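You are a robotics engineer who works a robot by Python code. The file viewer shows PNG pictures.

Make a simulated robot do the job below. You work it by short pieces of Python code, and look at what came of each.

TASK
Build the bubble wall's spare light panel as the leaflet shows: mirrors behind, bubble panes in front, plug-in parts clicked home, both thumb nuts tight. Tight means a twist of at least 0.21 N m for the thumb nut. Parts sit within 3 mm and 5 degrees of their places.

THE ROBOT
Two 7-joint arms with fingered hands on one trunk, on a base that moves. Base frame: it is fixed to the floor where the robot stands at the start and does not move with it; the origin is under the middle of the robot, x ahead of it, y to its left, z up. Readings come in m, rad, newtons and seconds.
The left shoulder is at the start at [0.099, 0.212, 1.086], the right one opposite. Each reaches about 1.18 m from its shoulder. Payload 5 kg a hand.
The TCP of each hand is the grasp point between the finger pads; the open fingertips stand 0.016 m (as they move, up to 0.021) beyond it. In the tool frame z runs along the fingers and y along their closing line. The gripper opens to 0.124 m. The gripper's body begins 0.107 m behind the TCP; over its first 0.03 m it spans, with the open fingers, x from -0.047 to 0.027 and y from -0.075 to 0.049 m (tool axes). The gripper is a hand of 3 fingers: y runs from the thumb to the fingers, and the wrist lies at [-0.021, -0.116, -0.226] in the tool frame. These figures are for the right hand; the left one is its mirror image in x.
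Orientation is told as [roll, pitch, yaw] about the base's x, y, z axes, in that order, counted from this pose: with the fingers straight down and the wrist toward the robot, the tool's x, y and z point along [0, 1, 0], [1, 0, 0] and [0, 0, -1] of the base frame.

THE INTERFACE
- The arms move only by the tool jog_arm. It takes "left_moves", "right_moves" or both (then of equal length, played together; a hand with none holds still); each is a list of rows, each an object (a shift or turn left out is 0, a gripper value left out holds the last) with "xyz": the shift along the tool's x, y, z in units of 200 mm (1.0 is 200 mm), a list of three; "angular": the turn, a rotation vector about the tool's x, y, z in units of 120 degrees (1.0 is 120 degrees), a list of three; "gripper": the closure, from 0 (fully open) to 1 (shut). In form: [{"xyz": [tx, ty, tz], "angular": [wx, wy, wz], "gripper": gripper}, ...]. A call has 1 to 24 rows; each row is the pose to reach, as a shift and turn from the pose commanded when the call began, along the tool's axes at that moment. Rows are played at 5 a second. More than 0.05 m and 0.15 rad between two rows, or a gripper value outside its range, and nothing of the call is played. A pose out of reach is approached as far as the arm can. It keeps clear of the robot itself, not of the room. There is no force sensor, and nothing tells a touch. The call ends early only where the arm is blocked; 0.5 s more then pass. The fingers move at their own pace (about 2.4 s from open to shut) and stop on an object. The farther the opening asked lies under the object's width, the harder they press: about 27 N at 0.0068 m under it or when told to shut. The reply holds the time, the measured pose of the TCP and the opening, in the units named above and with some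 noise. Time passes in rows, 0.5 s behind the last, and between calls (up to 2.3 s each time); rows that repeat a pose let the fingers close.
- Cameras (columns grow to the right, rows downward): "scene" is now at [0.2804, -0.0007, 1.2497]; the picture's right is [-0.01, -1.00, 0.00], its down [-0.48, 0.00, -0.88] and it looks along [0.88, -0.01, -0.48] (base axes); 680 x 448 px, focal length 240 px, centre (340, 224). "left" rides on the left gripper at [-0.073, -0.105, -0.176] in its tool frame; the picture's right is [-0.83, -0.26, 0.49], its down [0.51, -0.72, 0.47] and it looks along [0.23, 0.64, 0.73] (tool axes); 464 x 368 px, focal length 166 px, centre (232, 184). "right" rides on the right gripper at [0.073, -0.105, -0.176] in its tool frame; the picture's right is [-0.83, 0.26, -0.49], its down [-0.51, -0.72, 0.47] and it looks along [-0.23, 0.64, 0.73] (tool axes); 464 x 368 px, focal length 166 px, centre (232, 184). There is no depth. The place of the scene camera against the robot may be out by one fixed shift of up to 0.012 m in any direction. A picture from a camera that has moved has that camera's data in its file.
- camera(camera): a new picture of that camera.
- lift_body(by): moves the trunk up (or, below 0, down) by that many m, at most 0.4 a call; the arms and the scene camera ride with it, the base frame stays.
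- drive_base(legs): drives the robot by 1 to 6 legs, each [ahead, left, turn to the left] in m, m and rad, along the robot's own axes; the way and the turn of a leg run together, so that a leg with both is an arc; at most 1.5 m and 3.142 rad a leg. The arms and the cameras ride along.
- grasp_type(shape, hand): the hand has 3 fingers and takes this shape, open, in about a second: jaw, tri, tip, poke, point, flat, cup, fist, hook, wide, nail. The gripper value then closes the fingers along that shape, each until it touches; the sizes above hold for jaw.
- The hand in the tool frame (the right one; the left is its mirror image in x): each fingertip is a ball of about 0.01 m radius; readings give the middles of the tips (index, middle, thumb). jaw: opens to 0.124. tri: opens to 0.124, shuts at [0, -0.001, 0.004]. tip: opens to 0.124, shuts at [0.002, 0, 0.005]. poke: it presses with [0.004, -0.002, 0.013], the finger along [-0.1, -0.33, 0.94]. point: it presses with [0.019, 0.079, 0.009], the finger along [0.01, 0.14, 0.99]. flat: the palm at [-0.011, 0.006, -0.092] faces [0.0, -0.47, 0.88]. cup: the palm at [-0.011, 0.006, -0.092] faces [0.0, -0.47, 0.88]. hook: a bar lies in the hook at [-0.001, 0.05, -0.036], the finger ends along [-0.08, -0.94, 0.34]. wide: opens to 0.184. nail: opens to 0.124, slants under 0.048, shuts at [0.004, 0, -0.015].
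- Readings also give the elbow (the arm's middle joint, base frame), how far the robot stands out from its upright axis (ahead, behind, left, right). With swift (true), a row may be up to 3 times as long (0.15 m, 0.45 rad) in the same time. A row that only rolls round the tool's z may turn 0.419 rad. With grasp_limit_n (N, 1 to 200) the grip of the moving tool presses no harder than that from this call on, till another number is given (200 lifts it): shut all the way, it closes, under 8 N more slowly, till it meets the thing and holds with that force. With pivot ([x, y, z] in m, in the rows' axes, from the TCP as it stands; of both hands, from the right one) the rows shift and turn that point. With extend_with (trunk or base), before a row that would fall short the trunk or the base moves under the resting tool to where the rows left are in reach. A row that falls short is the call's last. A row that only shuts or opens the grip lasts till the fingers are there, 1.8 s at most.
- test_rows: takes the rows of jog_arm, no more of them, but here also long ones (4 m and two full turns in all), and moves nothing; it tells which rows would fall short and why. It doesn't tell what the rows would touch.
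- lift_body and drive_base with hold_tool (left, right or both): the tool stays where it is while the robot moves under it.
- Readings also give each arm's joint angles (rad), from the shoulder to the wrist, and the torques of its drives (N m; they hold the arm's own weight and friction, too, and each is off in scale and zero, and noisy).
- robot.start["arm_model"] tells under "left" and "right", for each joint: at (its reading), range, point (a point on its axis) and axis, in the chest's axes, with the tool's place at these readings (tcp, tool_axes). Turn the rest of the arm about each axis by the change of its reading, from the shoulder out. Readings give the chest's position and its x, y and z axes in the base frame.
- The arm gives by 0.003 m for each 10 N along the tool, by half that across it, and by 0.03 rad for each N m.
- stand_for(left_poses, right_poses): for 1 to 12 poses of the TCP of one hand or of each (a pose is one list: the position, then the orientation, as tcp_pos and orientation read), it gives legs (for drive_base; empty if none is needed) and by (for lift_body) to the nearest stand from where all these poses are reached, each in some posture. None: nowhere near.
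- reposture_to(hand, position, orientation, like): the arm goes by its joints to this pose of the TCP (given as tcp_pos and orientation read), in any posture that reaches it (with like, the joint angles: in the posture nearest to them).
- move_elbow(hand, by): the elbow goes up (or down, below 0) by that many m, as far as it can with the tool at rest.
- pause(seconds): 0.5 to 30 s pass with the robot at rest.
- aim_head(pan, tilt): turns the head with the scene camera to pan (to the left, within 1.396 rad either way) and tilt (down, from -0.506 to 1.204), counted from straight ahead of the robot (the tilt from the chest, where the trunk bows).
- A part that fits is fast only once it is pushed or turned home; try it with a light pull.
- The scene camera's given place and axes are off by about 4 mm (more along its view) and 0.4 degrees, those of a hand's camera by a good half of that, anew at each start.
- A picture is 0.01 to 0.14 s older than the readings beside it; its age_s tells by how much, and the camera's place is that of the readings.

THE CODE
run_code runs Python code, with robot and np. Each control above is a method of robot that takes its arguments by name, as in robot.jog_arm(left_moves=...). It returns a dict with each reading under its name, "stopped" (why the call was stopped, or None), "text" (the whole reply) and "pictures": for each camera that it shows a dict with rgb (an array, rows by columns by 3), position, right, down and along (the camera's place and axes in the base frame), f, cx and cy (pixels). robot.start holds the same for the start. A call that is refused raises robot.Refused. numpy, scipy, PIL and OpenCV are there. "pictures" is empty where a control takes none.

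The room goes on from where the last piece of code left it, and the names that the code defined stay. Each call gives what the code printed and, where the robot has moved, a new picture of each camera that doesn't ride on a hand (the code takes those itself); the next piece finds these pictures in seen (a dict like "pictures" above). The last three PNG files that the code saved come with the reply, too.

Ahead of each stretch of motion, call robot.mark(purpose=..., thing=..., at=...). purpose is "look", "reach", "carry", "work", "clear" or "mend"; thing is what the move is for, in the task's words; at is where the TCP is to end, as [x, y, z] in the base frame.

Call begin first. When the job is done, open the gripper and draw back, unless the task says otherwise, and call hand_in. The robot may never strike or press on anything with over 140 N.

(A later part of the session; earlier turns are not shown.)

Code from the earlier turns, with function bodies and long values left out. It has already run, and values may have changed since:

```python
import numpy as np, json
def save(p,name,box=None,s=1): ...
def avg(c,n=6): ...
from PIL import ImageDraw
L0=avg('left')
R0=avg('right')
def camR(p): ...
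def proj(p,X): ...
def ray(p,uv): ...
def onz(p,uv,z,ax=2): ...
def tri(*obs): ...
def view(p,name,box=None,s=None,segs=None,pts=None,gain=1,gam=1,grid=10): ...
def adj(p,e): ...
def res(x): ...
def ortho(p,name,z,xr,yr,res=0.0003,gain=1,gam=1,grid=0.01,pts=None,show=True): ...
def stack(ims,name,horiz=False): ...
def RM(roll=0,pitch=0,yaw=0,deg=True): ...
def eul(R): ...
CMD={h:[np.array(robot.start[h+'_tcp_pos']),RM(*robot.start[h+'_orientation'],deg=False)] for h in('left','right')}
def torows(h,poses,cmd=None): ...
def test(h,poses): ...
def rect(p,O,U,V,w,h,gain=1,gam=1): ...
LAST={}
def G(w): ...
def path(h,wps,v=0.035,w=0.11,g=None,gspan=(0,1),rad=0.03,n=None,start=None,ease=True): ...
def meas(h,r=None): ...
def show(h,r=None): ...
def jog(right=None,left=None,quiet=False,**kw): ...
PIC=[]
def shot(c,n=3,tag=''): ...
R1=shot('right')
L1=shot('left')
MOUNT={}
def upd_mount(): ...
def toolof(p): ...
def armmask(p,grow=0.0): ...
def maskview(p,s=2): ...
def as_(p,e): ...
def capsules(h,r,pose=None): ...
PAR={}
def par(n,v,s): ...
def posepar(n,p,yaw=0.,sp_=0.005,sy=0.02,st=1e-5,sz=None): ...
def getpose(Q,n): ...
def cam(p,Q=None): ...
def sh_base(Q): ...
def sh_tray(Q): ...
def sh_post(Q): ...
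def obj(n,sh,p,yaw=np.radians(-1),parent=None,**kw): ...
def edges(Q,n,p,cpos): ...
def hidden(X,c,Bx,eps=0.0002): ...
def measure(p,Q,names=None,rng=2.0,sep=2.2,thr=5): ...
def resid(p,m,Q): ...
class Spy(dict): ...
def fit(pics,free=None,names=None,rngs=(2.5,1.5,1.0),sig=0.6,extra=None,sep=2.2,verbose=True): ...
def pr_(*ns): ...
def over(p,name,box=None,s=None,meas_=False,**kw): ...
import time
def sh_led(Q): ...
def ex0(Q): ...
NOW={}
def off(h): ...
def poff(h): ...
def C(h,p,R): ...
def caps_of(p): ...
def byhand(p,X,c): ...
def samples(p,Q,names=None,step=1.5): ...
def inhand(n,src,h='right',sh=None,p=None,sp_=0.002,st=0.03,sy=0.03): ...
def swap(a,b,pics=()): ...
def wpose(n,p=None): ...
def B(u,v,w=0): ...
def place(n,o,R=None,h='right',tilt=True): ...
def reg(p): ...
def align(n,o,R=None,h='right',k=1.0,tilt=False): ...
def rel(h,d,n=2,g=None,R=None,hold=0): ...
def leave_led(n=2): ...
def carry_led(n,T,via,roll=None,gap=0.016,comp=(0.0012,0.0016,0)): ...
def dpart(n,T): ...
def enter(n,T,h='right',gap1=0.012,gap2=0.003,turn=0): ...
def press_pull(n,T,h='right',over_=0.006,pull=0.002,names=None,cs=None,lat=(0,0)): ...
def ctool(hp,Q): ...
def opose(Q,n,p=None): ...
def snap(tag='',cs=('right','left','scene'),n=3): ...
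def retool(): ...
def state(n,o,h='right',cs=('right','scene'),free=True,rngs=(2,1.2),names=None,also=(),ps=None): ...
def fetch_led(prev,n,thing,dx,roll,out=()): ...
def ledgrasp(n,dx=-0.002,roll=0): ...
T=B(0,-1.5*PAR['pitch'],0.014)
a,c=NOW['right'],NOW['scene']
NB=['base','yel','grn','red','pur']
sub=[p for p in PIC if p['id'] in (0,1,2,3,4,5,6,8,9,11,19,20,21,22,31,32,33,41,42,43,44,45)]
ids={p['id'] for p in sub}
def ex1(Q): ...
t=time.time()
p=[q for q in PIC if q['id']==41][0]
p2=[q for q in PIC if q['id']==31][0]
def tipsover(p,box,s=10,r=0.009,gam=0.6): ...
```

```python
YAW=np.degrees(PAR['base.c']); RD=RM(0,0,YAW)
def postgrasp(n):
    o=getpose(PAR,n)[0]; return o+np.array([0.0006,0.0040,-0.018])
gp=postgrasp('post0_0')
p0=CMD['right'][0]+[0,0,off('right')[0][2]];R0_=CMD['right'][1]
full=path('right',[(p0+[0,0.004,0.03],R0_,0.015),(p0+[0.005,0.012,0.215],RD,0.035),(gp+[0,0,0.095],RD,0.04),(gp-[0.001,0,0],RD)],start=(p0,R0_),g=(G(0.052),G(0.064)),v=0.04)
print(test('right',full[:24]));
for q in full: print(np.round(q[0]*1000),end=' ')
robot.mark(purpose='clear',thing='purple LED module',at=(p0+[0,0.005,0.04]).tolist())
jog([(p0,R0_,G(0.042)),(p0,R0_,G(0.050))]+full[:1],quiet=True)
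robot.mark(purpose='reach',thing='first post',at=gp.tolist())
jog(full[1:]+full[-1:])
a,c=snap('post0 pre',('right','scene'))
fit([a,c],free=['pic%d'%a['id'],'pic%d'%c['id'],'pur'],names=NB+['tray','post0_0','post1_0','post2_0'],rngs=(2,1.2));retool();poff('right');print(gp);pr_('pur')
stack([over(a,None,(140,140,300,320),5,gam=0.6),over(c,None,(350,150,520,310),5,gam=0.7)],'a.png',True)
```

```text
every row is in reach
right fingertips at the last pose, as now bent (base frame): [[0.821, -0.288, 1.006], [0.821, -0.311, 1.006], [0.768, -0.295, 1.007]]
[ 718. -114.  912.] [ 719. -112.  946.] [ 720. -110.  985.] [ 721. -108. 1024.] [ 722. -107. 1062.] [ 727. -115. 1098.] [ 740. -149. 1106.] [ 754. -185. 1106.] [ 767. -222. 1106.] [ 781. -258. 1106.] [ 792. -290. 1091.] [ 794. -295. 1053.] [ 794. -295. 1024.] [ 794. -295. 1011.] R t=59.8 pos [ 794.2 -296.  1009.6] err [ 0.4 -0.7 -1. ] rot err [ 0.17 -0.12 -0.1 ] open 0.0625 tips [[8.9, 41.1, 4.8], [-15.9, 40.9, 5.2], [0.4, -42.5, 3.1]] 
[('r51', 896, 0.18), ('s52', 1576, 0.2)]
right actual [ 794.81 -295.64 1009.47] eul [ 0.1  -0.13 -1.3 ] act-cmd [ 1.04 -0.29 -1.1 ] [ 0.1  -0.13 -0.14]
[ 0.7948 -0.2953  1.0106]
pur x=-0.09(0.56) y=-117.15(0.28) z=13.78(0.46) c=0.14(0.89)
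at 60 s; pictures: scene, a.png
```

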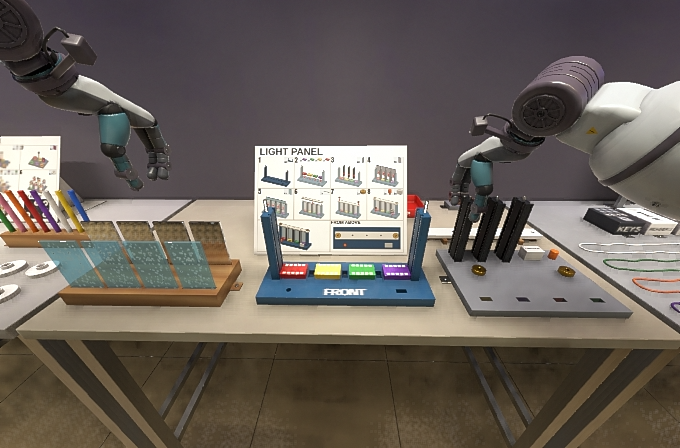

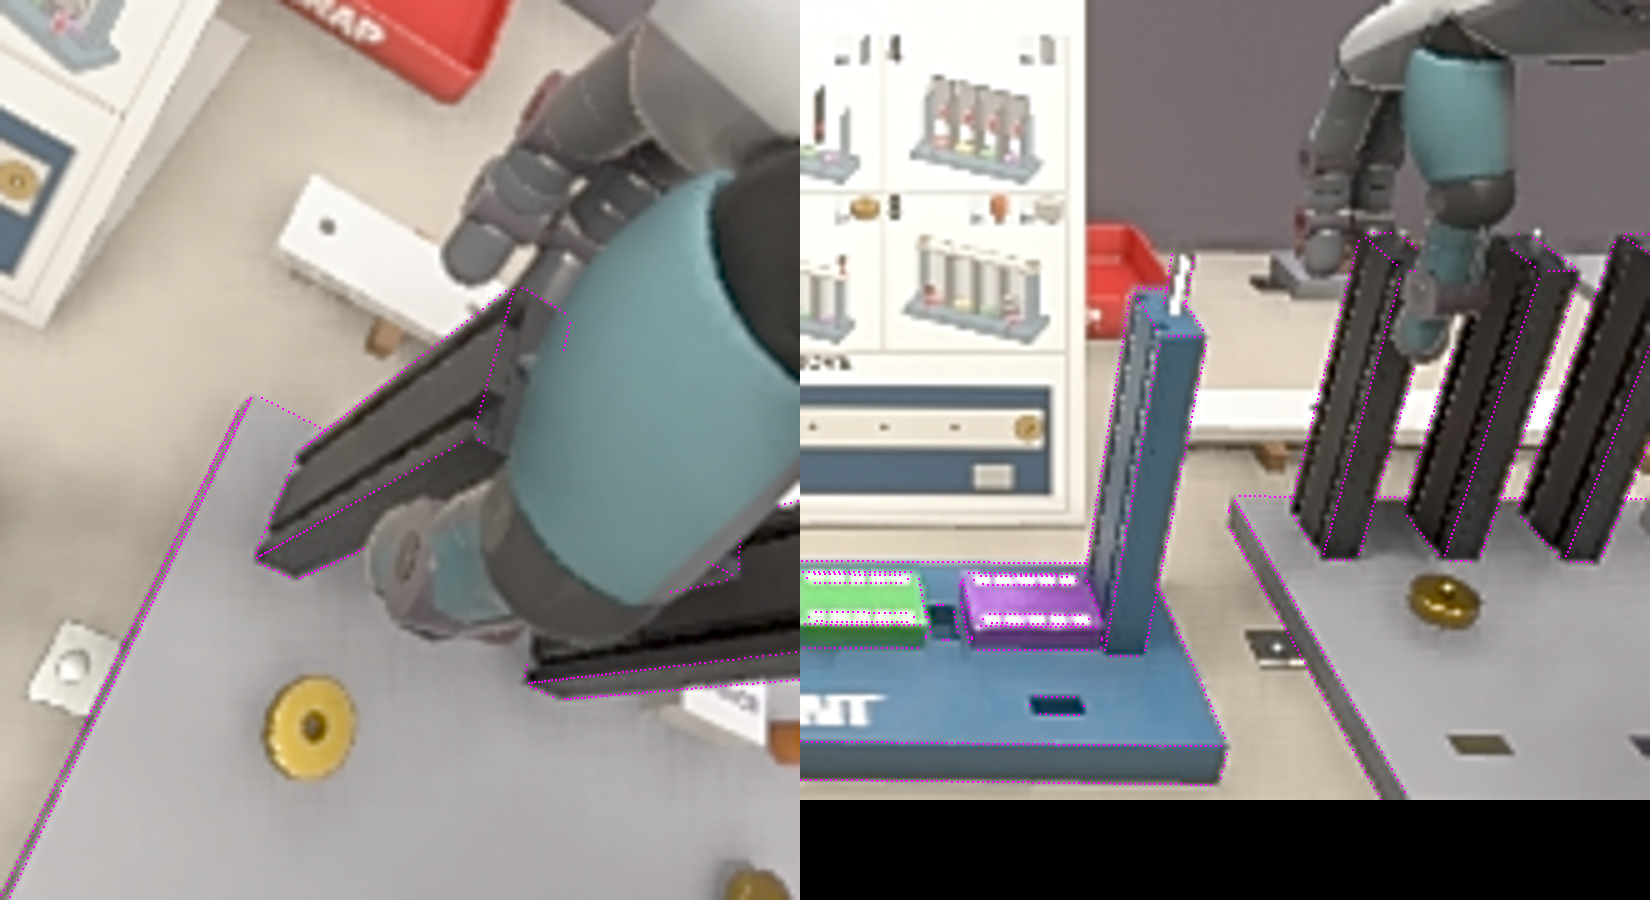

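```python
jog([(CMD['right'][0],CMD['right'][1],G(0.033))])
inhand('poH0','post0_0',st=0.02,sy=0.04);swap('post0_0','poH0')
a,c=state('poH0',getpose(PAR,'post0_0')[0],names=['poH0','tray','base','post1_0','post2_0'],rngs=(3,2,1.2))
stack([over(a,None,(160,160,280,280),7,gam=0.6),over(c,None,(420,170,520,280),7,gam=0.7)],'a.png',True)
```

```text
R t=61.3 pos [ 794.  -296.  1009.4] err [ 0.2 -0.7 -1.2] rot err [-0.   -0.06  0.19] open 0.0354 tips [[9.2, 17.4, 1.9], [-16.1, 31.1, 5.0], [0.2, -26.3, 2.2]] 
[('r53', 827, 0.2), ('s54', 1461, 0.2)]
part-place [1.09 0.2  1.16] turn [-0.04  0.51 -3.89]
poH0 x=0.69(1.09) y=-3.43(0.62) z=20.51(0.79) a=-0.13(0.23) b=0.62(0.43) c=-4.03(0.61)
right actual [ 794.67 -295.7  1009.23] eul [ 0.08 -0.12 -1.02] act-cmd [ 0.9  -0.35 -1.35] [ 0.08 -0.12  0.14]
at 61 s; pictures: scene, a.png
```

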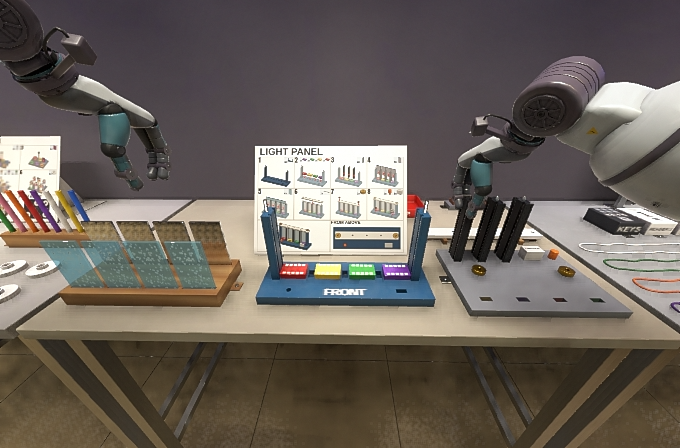

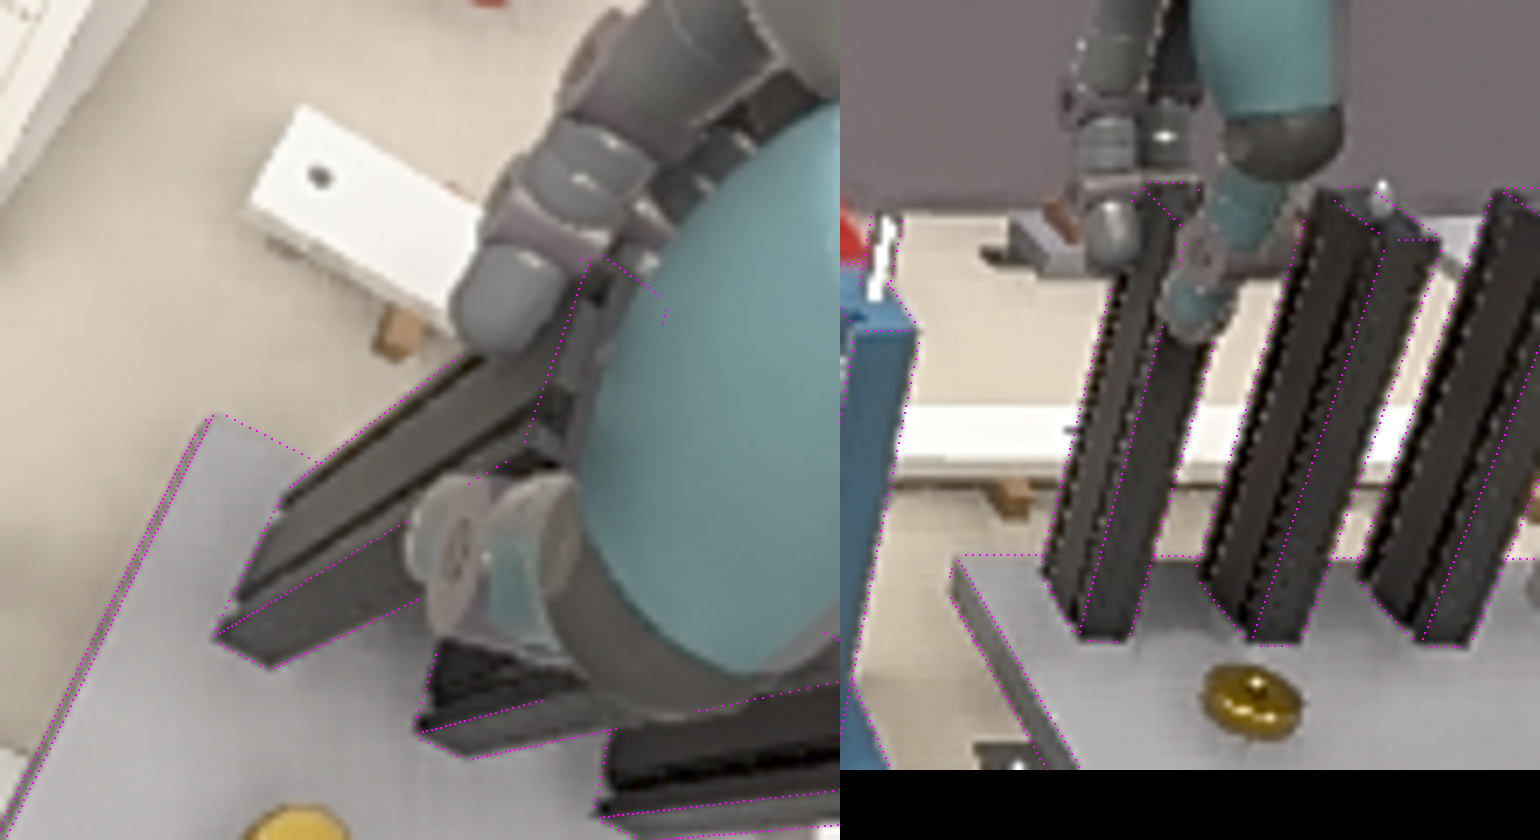

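```python
robot.mark(purpose='mend',thing='first post',at=(CMD['right'][0]+[0,-0.004,0.055]).tolist())
p0,R0_=CMD['right']
jog([(p0,R0_,G(0.064))]+path('right',[(p0+[0,-0.004,0.055],R0_)],n=3,g=(G(0.064),G(0.07))))
r=robot.grasp_type(shape='tip',hand='right');LAST['r']=r;show('right');print(r['text'])
swap('poH0','post0_0')
a,c=snap('tip shape',('right','scene'))
fit([a,c],free=['pic%d'%a['id'],'pic%d'%c['id'],'post0_0'],names=NB+['tray','post0_0','post1_0','post2_0'],rngs=(2,1.2));retool();poff('right');pr_('post0_0')
stack([over(a,None,(140,120,320,320),5,gam=0.6),over(c,None,(420,100,540,280),5,gam=0.7)],'a.png',True)
```

```text
R t=63.8 pos [ 794.3 -300.1 1065.4] err [ 0.5 -0.8 -0.2] rot err [ 0.17 -0.06 -0.15] open 0.0693 tips [[9.2, 44.0, 5.5], [-15.9, 45.1, 5.2], [-0.5, -44.9, 3.4]] 
R t=64.8 pos [ 794.3 -300.  1065.3] err [ 0.5 -0.7 -0.3] rot err [ 0.17 -0.06 -0.15] open 0.11 tips [[0.9, 68.3, 3.0], [-12.4, -3.8, -50.8], [0.2, -72.6, 1.5]] 
time: 64.8
left_tcp_pos: [0.744, 0.3716, 1.0998]
left_orientation: [0.003, 0.002, -0.017]
left_opening: 0.0412
left_shape: jaw
left_fingertips: [[-0.0081, 0.0299, 0.005], [0.0149, 0.0294, 0.0046], [-0.0002, -0.0314, 0.0028]]
left_joint angles: [2.056, 1.084, -0.831, 1.854, 1.255, -1.67, 0.606]
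left_joint torques: [31.84, 7.14, 14.66, -1.13, -0.63, 1.53, -0.07]
left_elbow: [0.3452, 0.6202, 1.0703]
right_tcp_pos: [0.7943, -0.3, 1.0653]
right_orientation: [0.003, -0.001, -0.023]
right_opening: 0.11
right_shape: tip
right_fingertips: [[0.0009, 0.0683, 0.003], [-0.0124, -0.0038, -0.0508], [0.0002, -0.0726, 0.0015]]
right_joint angles: [2.183, 0.984, -1.091, 1.813, -1.943, 1.571, -2.381]
right_joint torques: [43.99, -2.76, 20.76, -0.44, -0.49, -0.83, -0.54]
right_elbow: [0.3909, -0.5937, 1.0943]
trunk travel left (down, up): [-0.275, 0.288]
robot x, y, heading: [-0.0005, 0.0021, 0.001]
stands out: [0.876, 0.297, 0.716, 0.685]
chest position: [0.0836, 0.0006, 1.0961]
chest axes: [[0.8064, 0.0, -0.5914], [0.0, 1.0, 0.0], [0.5914, 0.0, 0.8064]]
head pan, tilt: [-0.007, 0.501]
[('r55', 771, 0.24), ('s56', 1590, 0.2)]
right actual [ 795.33 -299.31 1065.64] eul [ 0.11 -0.1  -1.33] act-cmd [1.56 0.04 0.06] [ 0.11 -0.1  -0.16]
post0_0 x=793.93(0.46) y=-299.31(0.36) z=1028.56(0.64) c=-2.92(0.61)
at 66 s; pictures: scene, a.png
```

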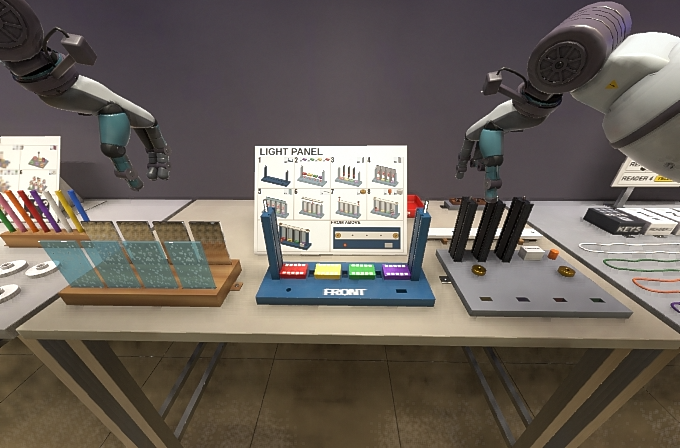

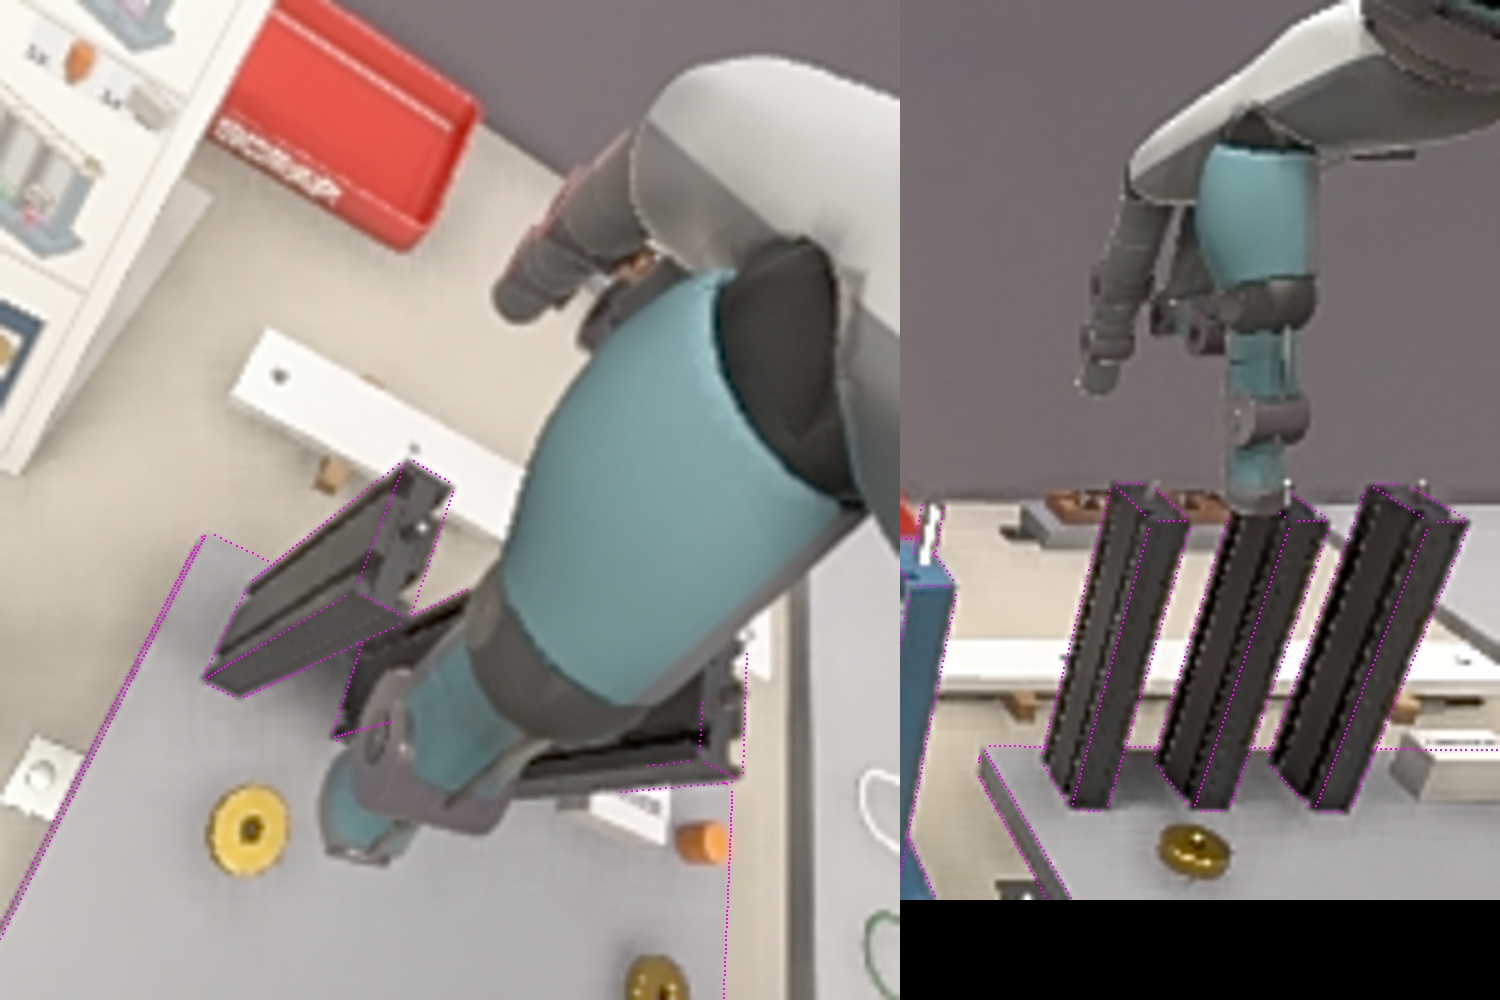

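```python
def postgrasp(n):
    o=getpose(PAR,n)[0]; return o+np.array([0.0008,-0.0008,-0.014])
gp=postgrasp('post0_0')
robot.mark(purpose='reach',thing='first post',at=gp.tolist())
pr=path('right',[(gp-[0.001,0,0],RD)],n=5,g=(0.1,G(0.062)))
jog(pr+[(pr[-1][0],RD,G(0.033))])
inhand('poH0','post0_0',st=0.02,sy=0.04,p=dict(tool={'right':meas('right')}));swap('post0_0','poH0')
a,c=state('poH0',getpose(PAR,'post0_0')[0],names=['poH0','tray','base','post1_0','post2_0'],rngs=(3,2,1.2))
stack([over(a,None,(160,160,280,280),7,gam=0.6),over(c,None,(420,170,520,280),7,gam=0.7)],'a.png',True)
```

```text
R t=68.8 pos [ 795.  -300.1 1014.7] err [1.3 0.  0.1] rot err [ 0.17 -0.06 -0.15] open 0.038 tips [[1.0, 27.4, 4.9], [-12.6, -5.2, -63.9], [0.6, -29.4, 2.9]] 
[('r57', 818, 0.22), ('s58', 1466, 0.2)]
part-place [-0.23  0.98 -0.2 ] turn [-0.27 -0.02 -1.93]
poH0 x=-1.58(0.63) y=0.58(0.45) z=13.94(0.72) a=-0.40(0.20) b=0.19(0.24) c=-1.80(0.57)
right actual [ 795.34 -298.91 1014.42] eul [ 0.13 -0.22 -1.3 ] act-cmd [ 1.61  1.19 -0.13] [ 0.12 -0.22 -0.14]
at 69 s; pictures: scene, a.png
```

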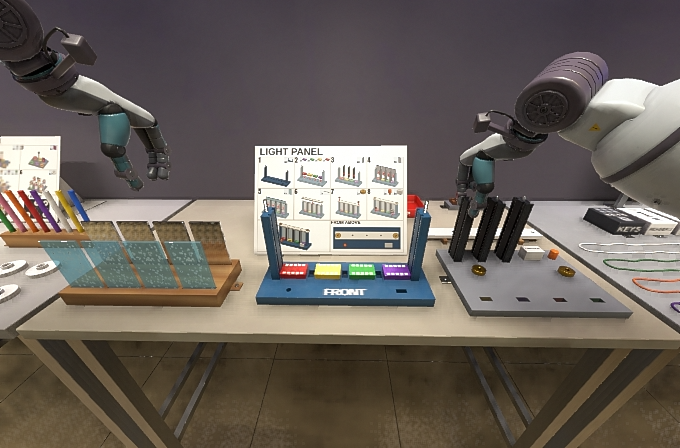

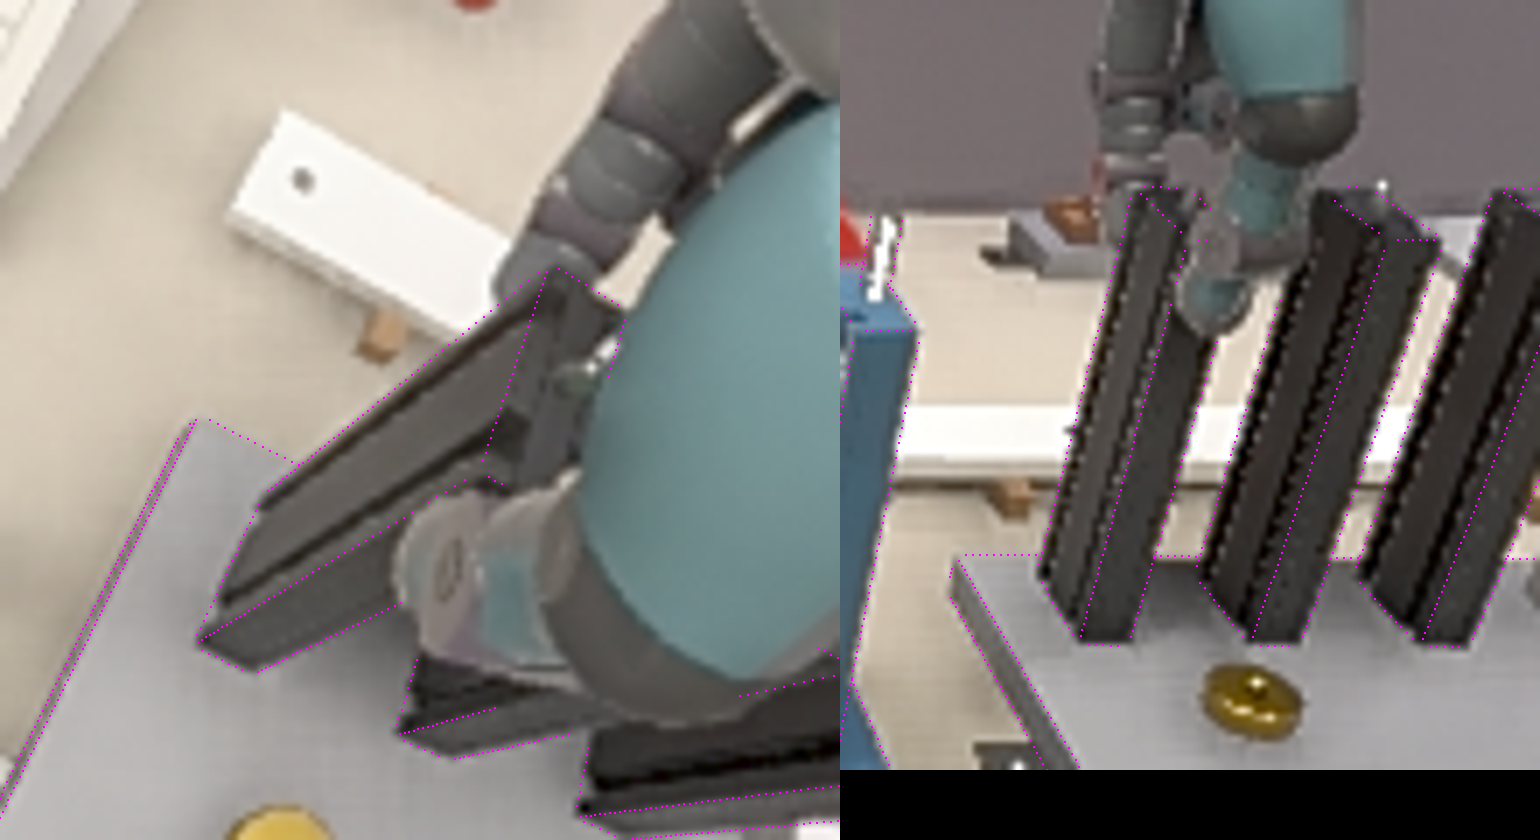

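```python
POH=0.160
T=B(0,PAR['pitch'],POH)
robot.mark(purpose='carry',thing='first post',at=place('poH0',T)[0].tolist())
p0,R0_=CMD['right']
jog([(p0+[0,0,z],R0_,None) for z in(0.008,0.02,0.045,0.07,0.08)])
inhand('poH1','poH0',st=0.03,sy=0.04);swap('poH0','poH1')
a,c=state('poH1',T,names=['poH1','tray','base','post1_0','post2_0'],rngs=(4,2,1.2))
stack([over(a,None,(160,160,280,280),7,gam=0.6),over(c,None,(420,130,520,280),6,gam=0.7)],'a.png',True)
```

```text
R t=70.3 pos [ 792.6 -300.9 1093.8] err [-1.1 -0.8 -0.8] rot err [ 0.17 -0.06 -0.15] open 0.0371 tips [[1.0, 27.4, 4.9], [-13.2, -3.0, -71.3], [-0.5, -31.7, 3.9]] 
[('r59', 692, 0.25), ('s60', 1502, 0.2)]
part-place [  76.08 -363.27   71.89] turn [-0.95  0.34 -2.29]
poH1 x=-1.69(0.56) y=0.76(0.42) z=13.68(0.66) a=-1.11(0.19) b=0.42(0.24) c=-2.17(0.56)
right actual [ 793.46 -300.33 1093.5 ] eul [ 0.15 -0.09 -1.28] act-cmd [-0.26 -0.23 -1.05] [ 0.15 -0.09 -0.12]
at 70 s; pictures: scene, a.png
```

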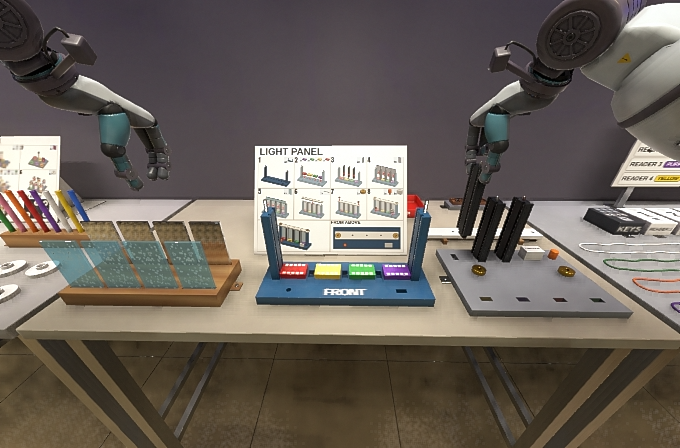

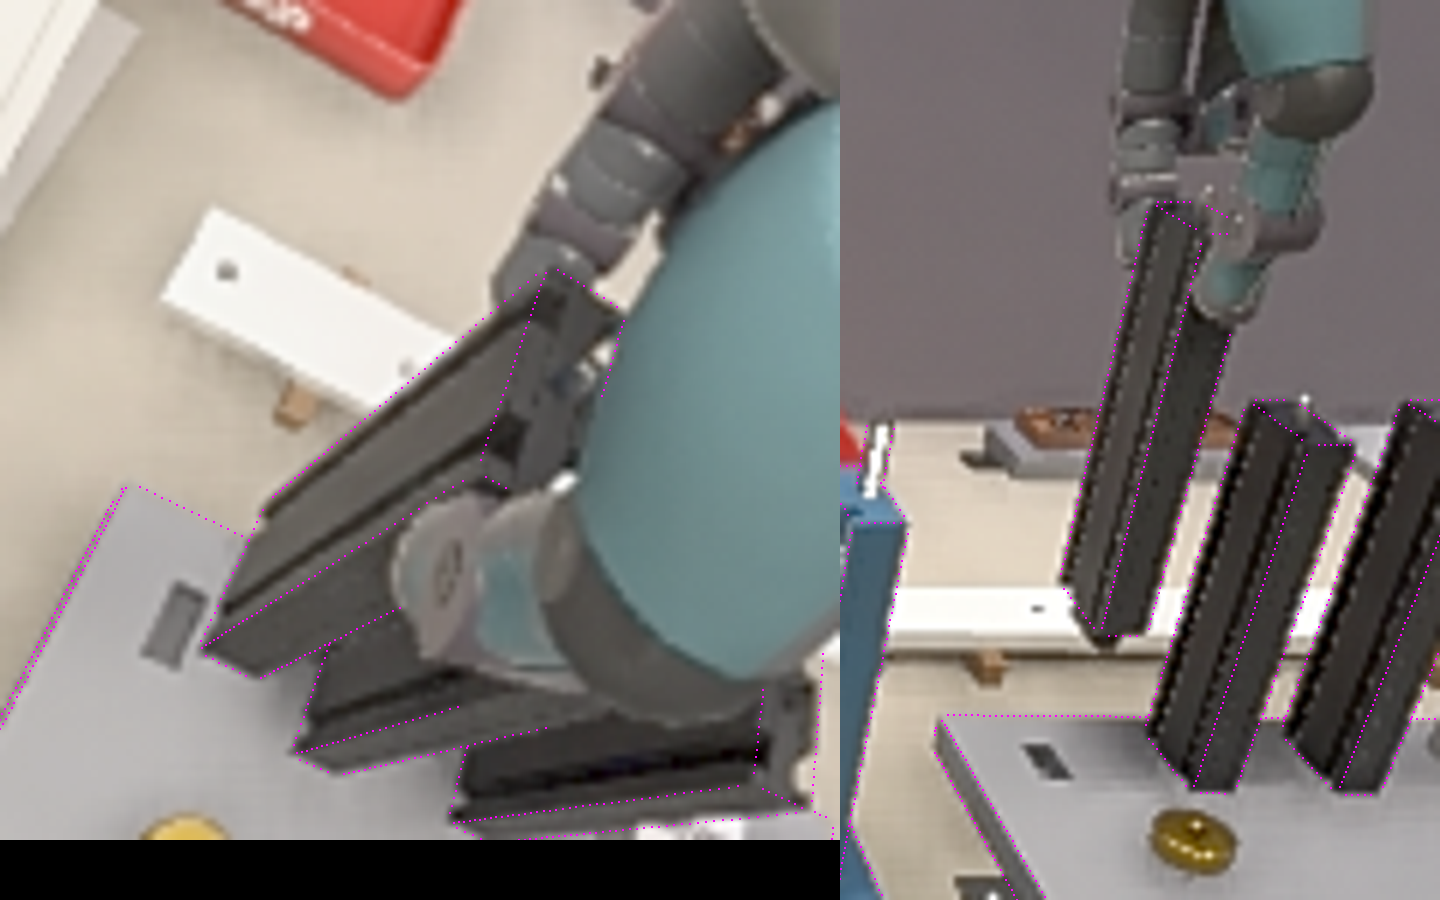

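```python
def carry_post(n,T,gap=0.034):
    tp,tR=place(n,T+[0,0,gap]);p0,R0_=CMD['right']
    pr=path('right',[([0.787,-0.25,1.097],R0_,0.03),([0.787,min(tp[1]-0.04,-0.1) if tp[1]>-0.05 else -0.125,1.097],tR,0.04),([tp[0]+0.012,tp[1]-0.003,1.092],tR,0.02),(tp-[0.001,0.0005,0],tR)],v=0.032)
    return pr+[pr[-1]]
jog(carry_post('poH1',T))
inhand('poH2','poH1',st=0.03,sy=0.03,sp_=0.001);swap('poH1','poH2')
def botm(n,T,h_=POH):
    w,R=opose(PAR,n,NOW);Rb=getpose(PAR,'base')[1];d=Rb.T@(w+R@[0,0,-h_]-(T-[0,0,h_]));print('bottom-place',np.round(d*1000,2));return d
a,b,c=state('poH2',T,cs=('right','left','scene'),names=['poH2']+NB,rngs=(4,2,1.2));botm('poH2',T)
stack([over(a,None,(160,160,280,300),6,gam=0.6),over(c,None,(265,170,365,295),6,gam=0.7)],'a.png',True)
over(b,'b.png',(340,60,464,230),gam=0.7)
```

```text
R t=73.9 pos [ 725.4   63.7 1055.4] err [ 1.5 -0.5 -0.2] rot err [-0.17 -0.23 -0.2 ] open 0.037 tips [[1.0, 27.4, 4.9], [-13.2, -3.0, -71.3], [0.5, -30.7, 2.9]] 
[('r61', 696, 0.19), ('l62', 373, 0.22), ('s63', 876, 0.23)]
part-place [ 0.3  -1.26 34.24] turn [0.63 0.06 0.01]
poH2 x=-1.63(0.44) y=0.63(0.35) z=13.44(0.58) a=-0.35(0.21) b=0.60(0.25) c=-1.96(0.54)
right actual [ 725.13   63.51 1056.1 ] eul [ 0.96 -0.57  0.8 ] act-cmd [ 1.24 -0.69  0.49] [-0.13 -0.12 -0.2 ]
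bottom-place [ 0.13  0.48 34.25]
at 74 s; pictures: scene, a.png, b.png
```

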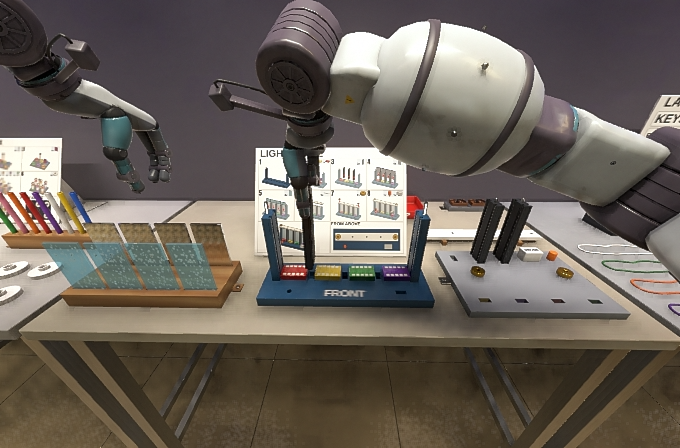

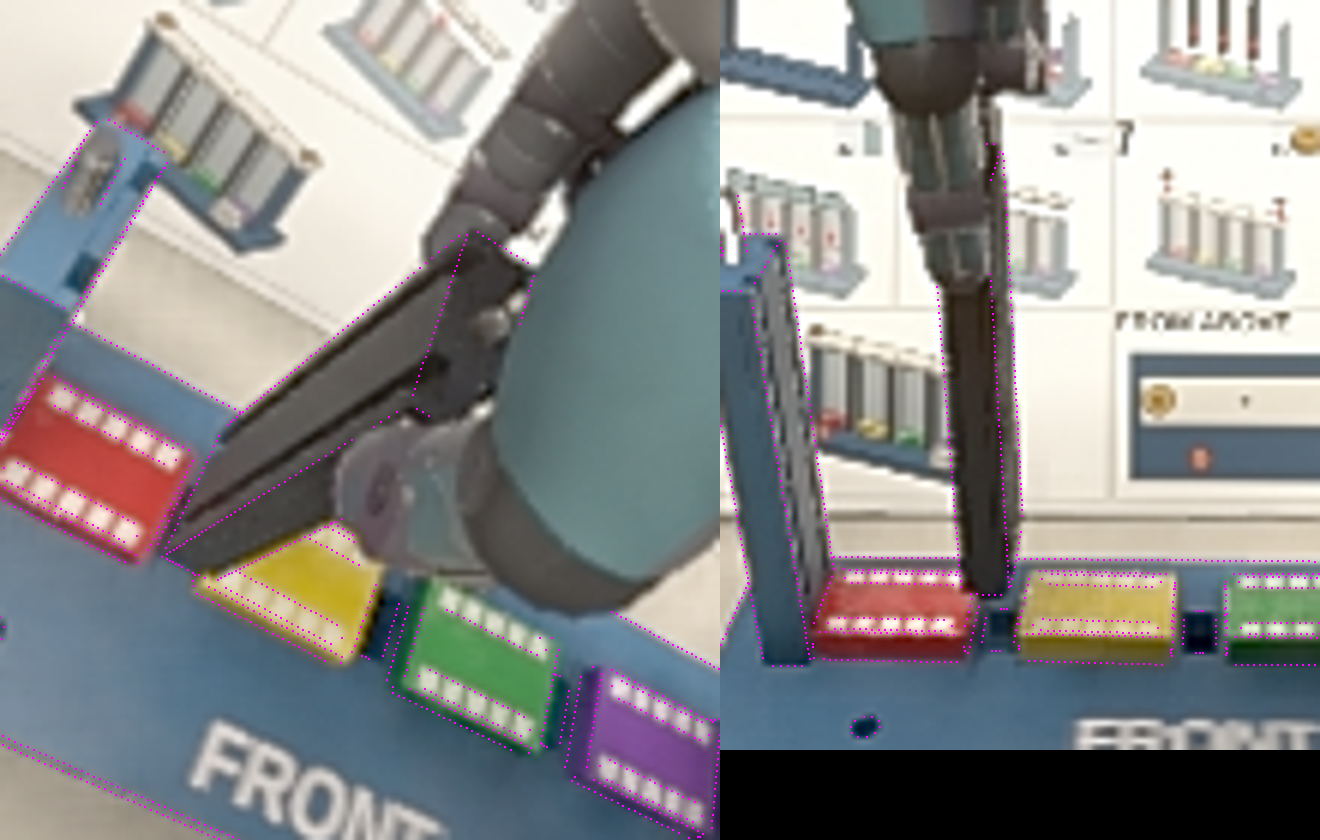

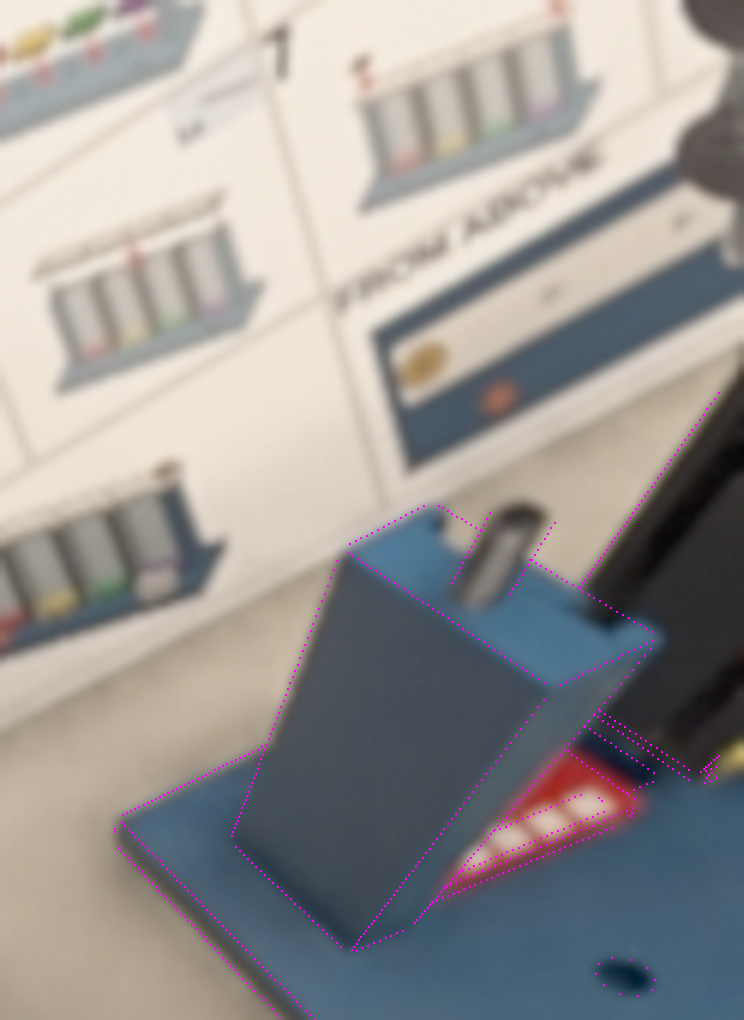

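```python
def target_cmd(n,T,h='right',Rt=None):
    "command that moves the held part from where it is seen to (T,Rt)"
    w,R=opose(PAR,n,NOW);Rt=getpose(PAR,'base')[1] if Rt is None else Rt;dR=Rt@R.T;tp,tR=NOW['tool'][h]
    tp2=T+dR@(tp-w);return CMD[h][0]+(tp2-tp),dR@CMD[h][1]
def enter2(n,T,gaps,h='right',Rt=None):
    p,R=target_cmd(n,T,h,Rt);return [(p+[0,0,g],R,None) for g in gaps]
robot.mark(purpose='work',thing='first post',at=place('poH2',T)[0].tolist())
jog(enter2('poH2',T,[0.026,0.020,0.015,0.010,0.005]))
a,c=state('poH2',T,names=['poH2']+NB);botm('poH2',T);print(LAST['r']['right_joint torques'])
stack([over(a,None,(160,160,280,300),6,gam=0.6),over(c,None,(265,170,365,295),6,gam=0.7)],'a.png',True)
```

```text
R t=75.3 pos [ 724.    65.7 1033.4] err [0.4 0.4 7. ] rot err [ 0.29 -0.3  -0.3 ] open 0.0382 tips [[1.0, 27.4, 4.9], [-13.2, -3.0, -71.3], [0.9, -30.7, 3.3]] 
[('r64', 751, 0.19), ('s65', 848, 0.21)]
part-place [-0.39  0.51 12.77] turn [ 0.17 -0.39 -0.14]
poH2 x=-1.23(0.54) y=0.49(0.37) z=14.21(0.66) a=-0.59(0.21) b=0.39(0.27) c=-2.11(0.53)
right actual [ 724.13   65.39 1033.87] eul [ 0.73 -0.8   0.8 ] act-cmd [0.51 0.07 7.48] [ 0.27 -0.3  -0.19]
bottom-place [ 0.7   0.98 12.77]
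[41.59, -4.64, 12.61, -0.84, 0.57, -0.1, -0.58]
at 75 s; pictures: scene, a.png
```

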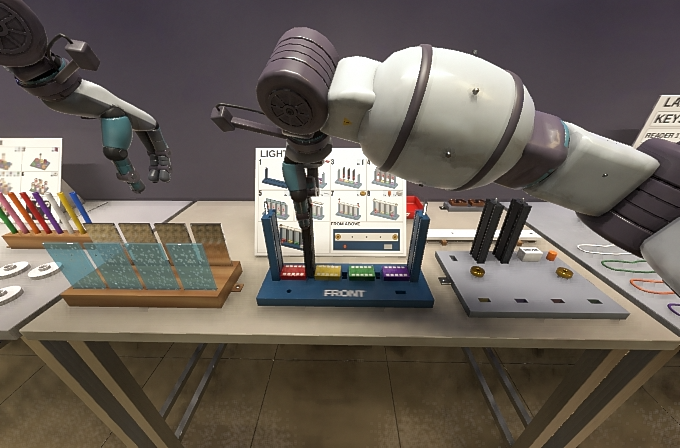

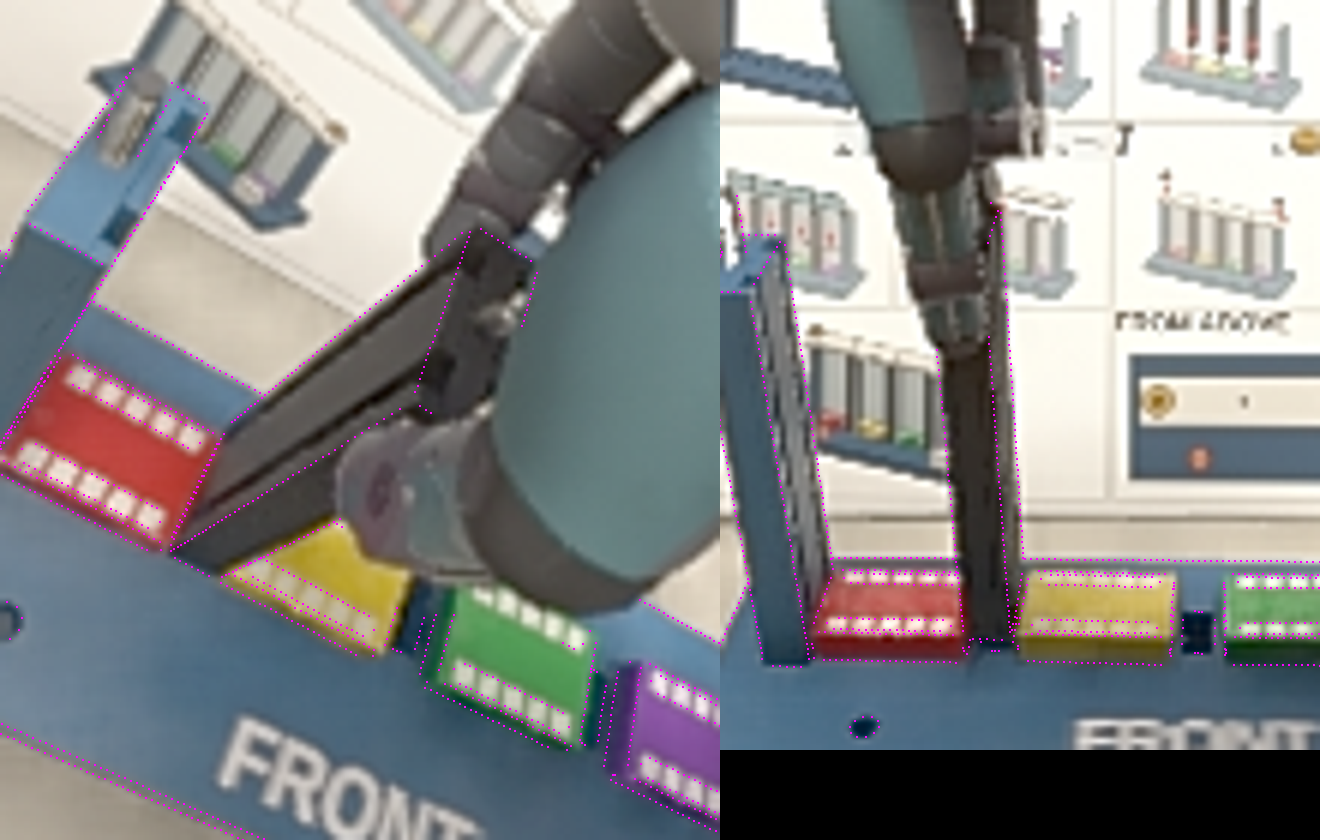

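```python
robot.mark(purpose='mend',thing='first post',at=place('poH2',T)[0].tolist())
p0,R0_=CMD['right']
jog([(p0+[0,0,0.009],R0_,None),(p0+[-0.0003,-0.0012,0.0095],R0_,None),(p0+[-0.0003,-0.0012,0.0095],R0_,None),(p0+[-0.0003,-0.0012,0.006],R0_,None),(p0+[-0.0003,-0.0012,0.003],R0_,None)])
a,c=state('poH2',T,names=['poH2']+NB);botm('poH2',T);print(LAST['r']['right_joint torques'])
stack([over(a,None,(160,160,280,300),6,gam=0.6),over(c,None,(265,170,365,295),6,gam=0.7)],'a.png',True)
```

```text
R t=76.8 pos [ 723.8   63.2 1032.6] err [ 0.5 -0.9  3.2] rot err [ 0.11 -0.13 -0.13] open 0.0389 tips [[1.0, 27.4, 4.9], [-13.2, -3.0, -71.3], [-0.4, -30.7, 3.3]] 
[('r66', 710, 0.2), ('s67', 850, 0.21)]
part-place [ 0.01 -1.29 12.91] turn [ 0.95 -0.11  0.45]
poH2 x=-1.18(0.52) y=0.43(0.39) z=14.30(0.66) a=0.25(0.23) b=0.54(0.27) c=-1.52(0.55)
right actual [ 724.41   63.63 1033.92] eul [ 0.68 -0.67  0.8 ] act-cmd [ 1.1  -0.49  4.53] [ 0.22 -0.16 -0.19]
bottom-place [ 0.3   1.36 12.93]
[44.25, -3.48, 16.25, -0.64, 0.14, -0.32, -0.58]
at 77 s; pictures: scene, a.png
```

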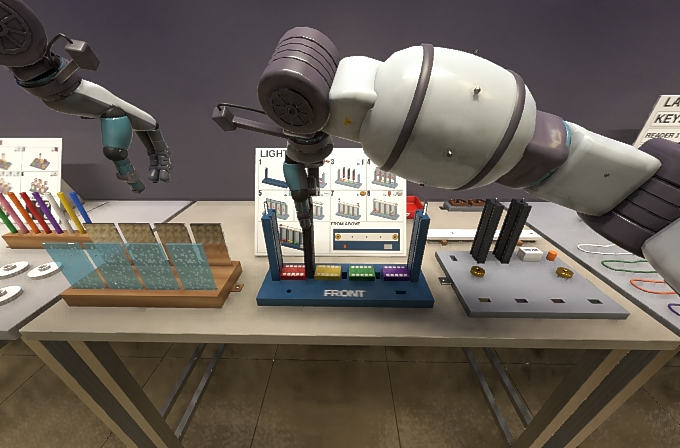

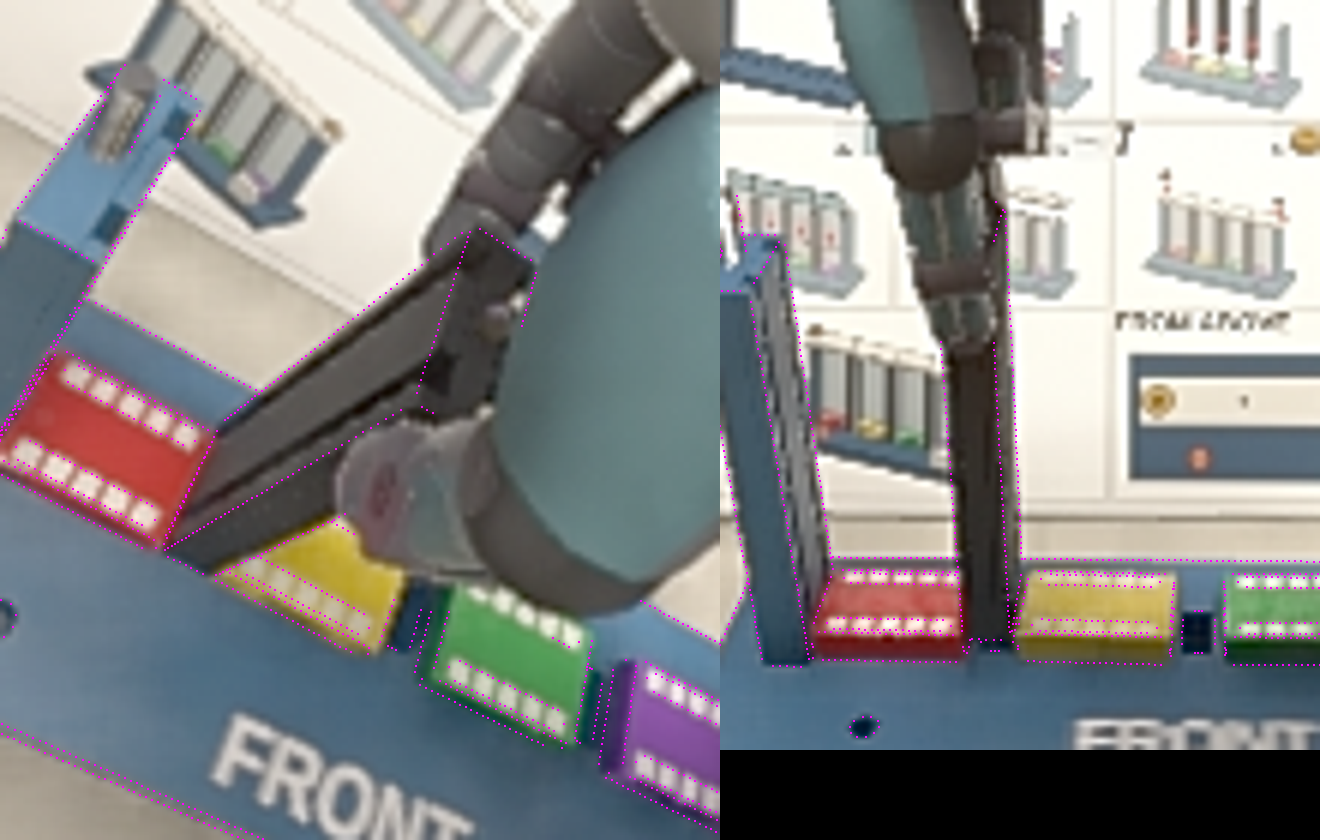

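```python
p0,R0_=CMD['right']
jog([(p0+[0,0,0.007],R0_,None),(p0+[-0.0002,-0.0014,0.0075],R0_,None),(p0+[-0.0002,-0.0014,0.0075],R0_,None)])
a,c=state('poH2',T,names=['poH2']+NB);botm('poH2',T);print(LAST['r']['right_joint torques'])
stack([over(a,None,(170,220,230,270),12,gam=0.6),over(c,None,(290,250,335,290),14,gam=0.7)],'a.png',True)
```

```text
R t=77.6 pos [ 724.    62.5 1037.6] err [ 0.9 -0.2  0.7] rot err [ 0.05  0.1  -0.19] open 0.0384 tips [[1.0, 27.4, 4.9], [-13.2, -3.0, -71.3], [0.4, -31.2, 3.3]] 
[('r68', 668, 0.19), ('s69', 854, 0.22)]
part-place [-0.13 -1.82 15.65] turn [-0.02 -0.24  0.1 ]
poH2 x=-1.53(0.50) y=0.58(0.36) z=13.88(0.61) a=-0.52(0.22) b=0.28(0.26) c=-1.87(0.53)
right actual [ 724.57   62.9  1037.08] eul [ 0.48 -0.54  0.8 ] act-cmd [1.45 0.18 0.2 ] [ 0.02 -0.04 -0.19]
bottom-place [ 0.55 -1.87 15.66]
[52.48, -3.29, 22.04, -1.62, -1.08, -0.45, -0.51]
at 78 s; pictures: scene, a.png
```

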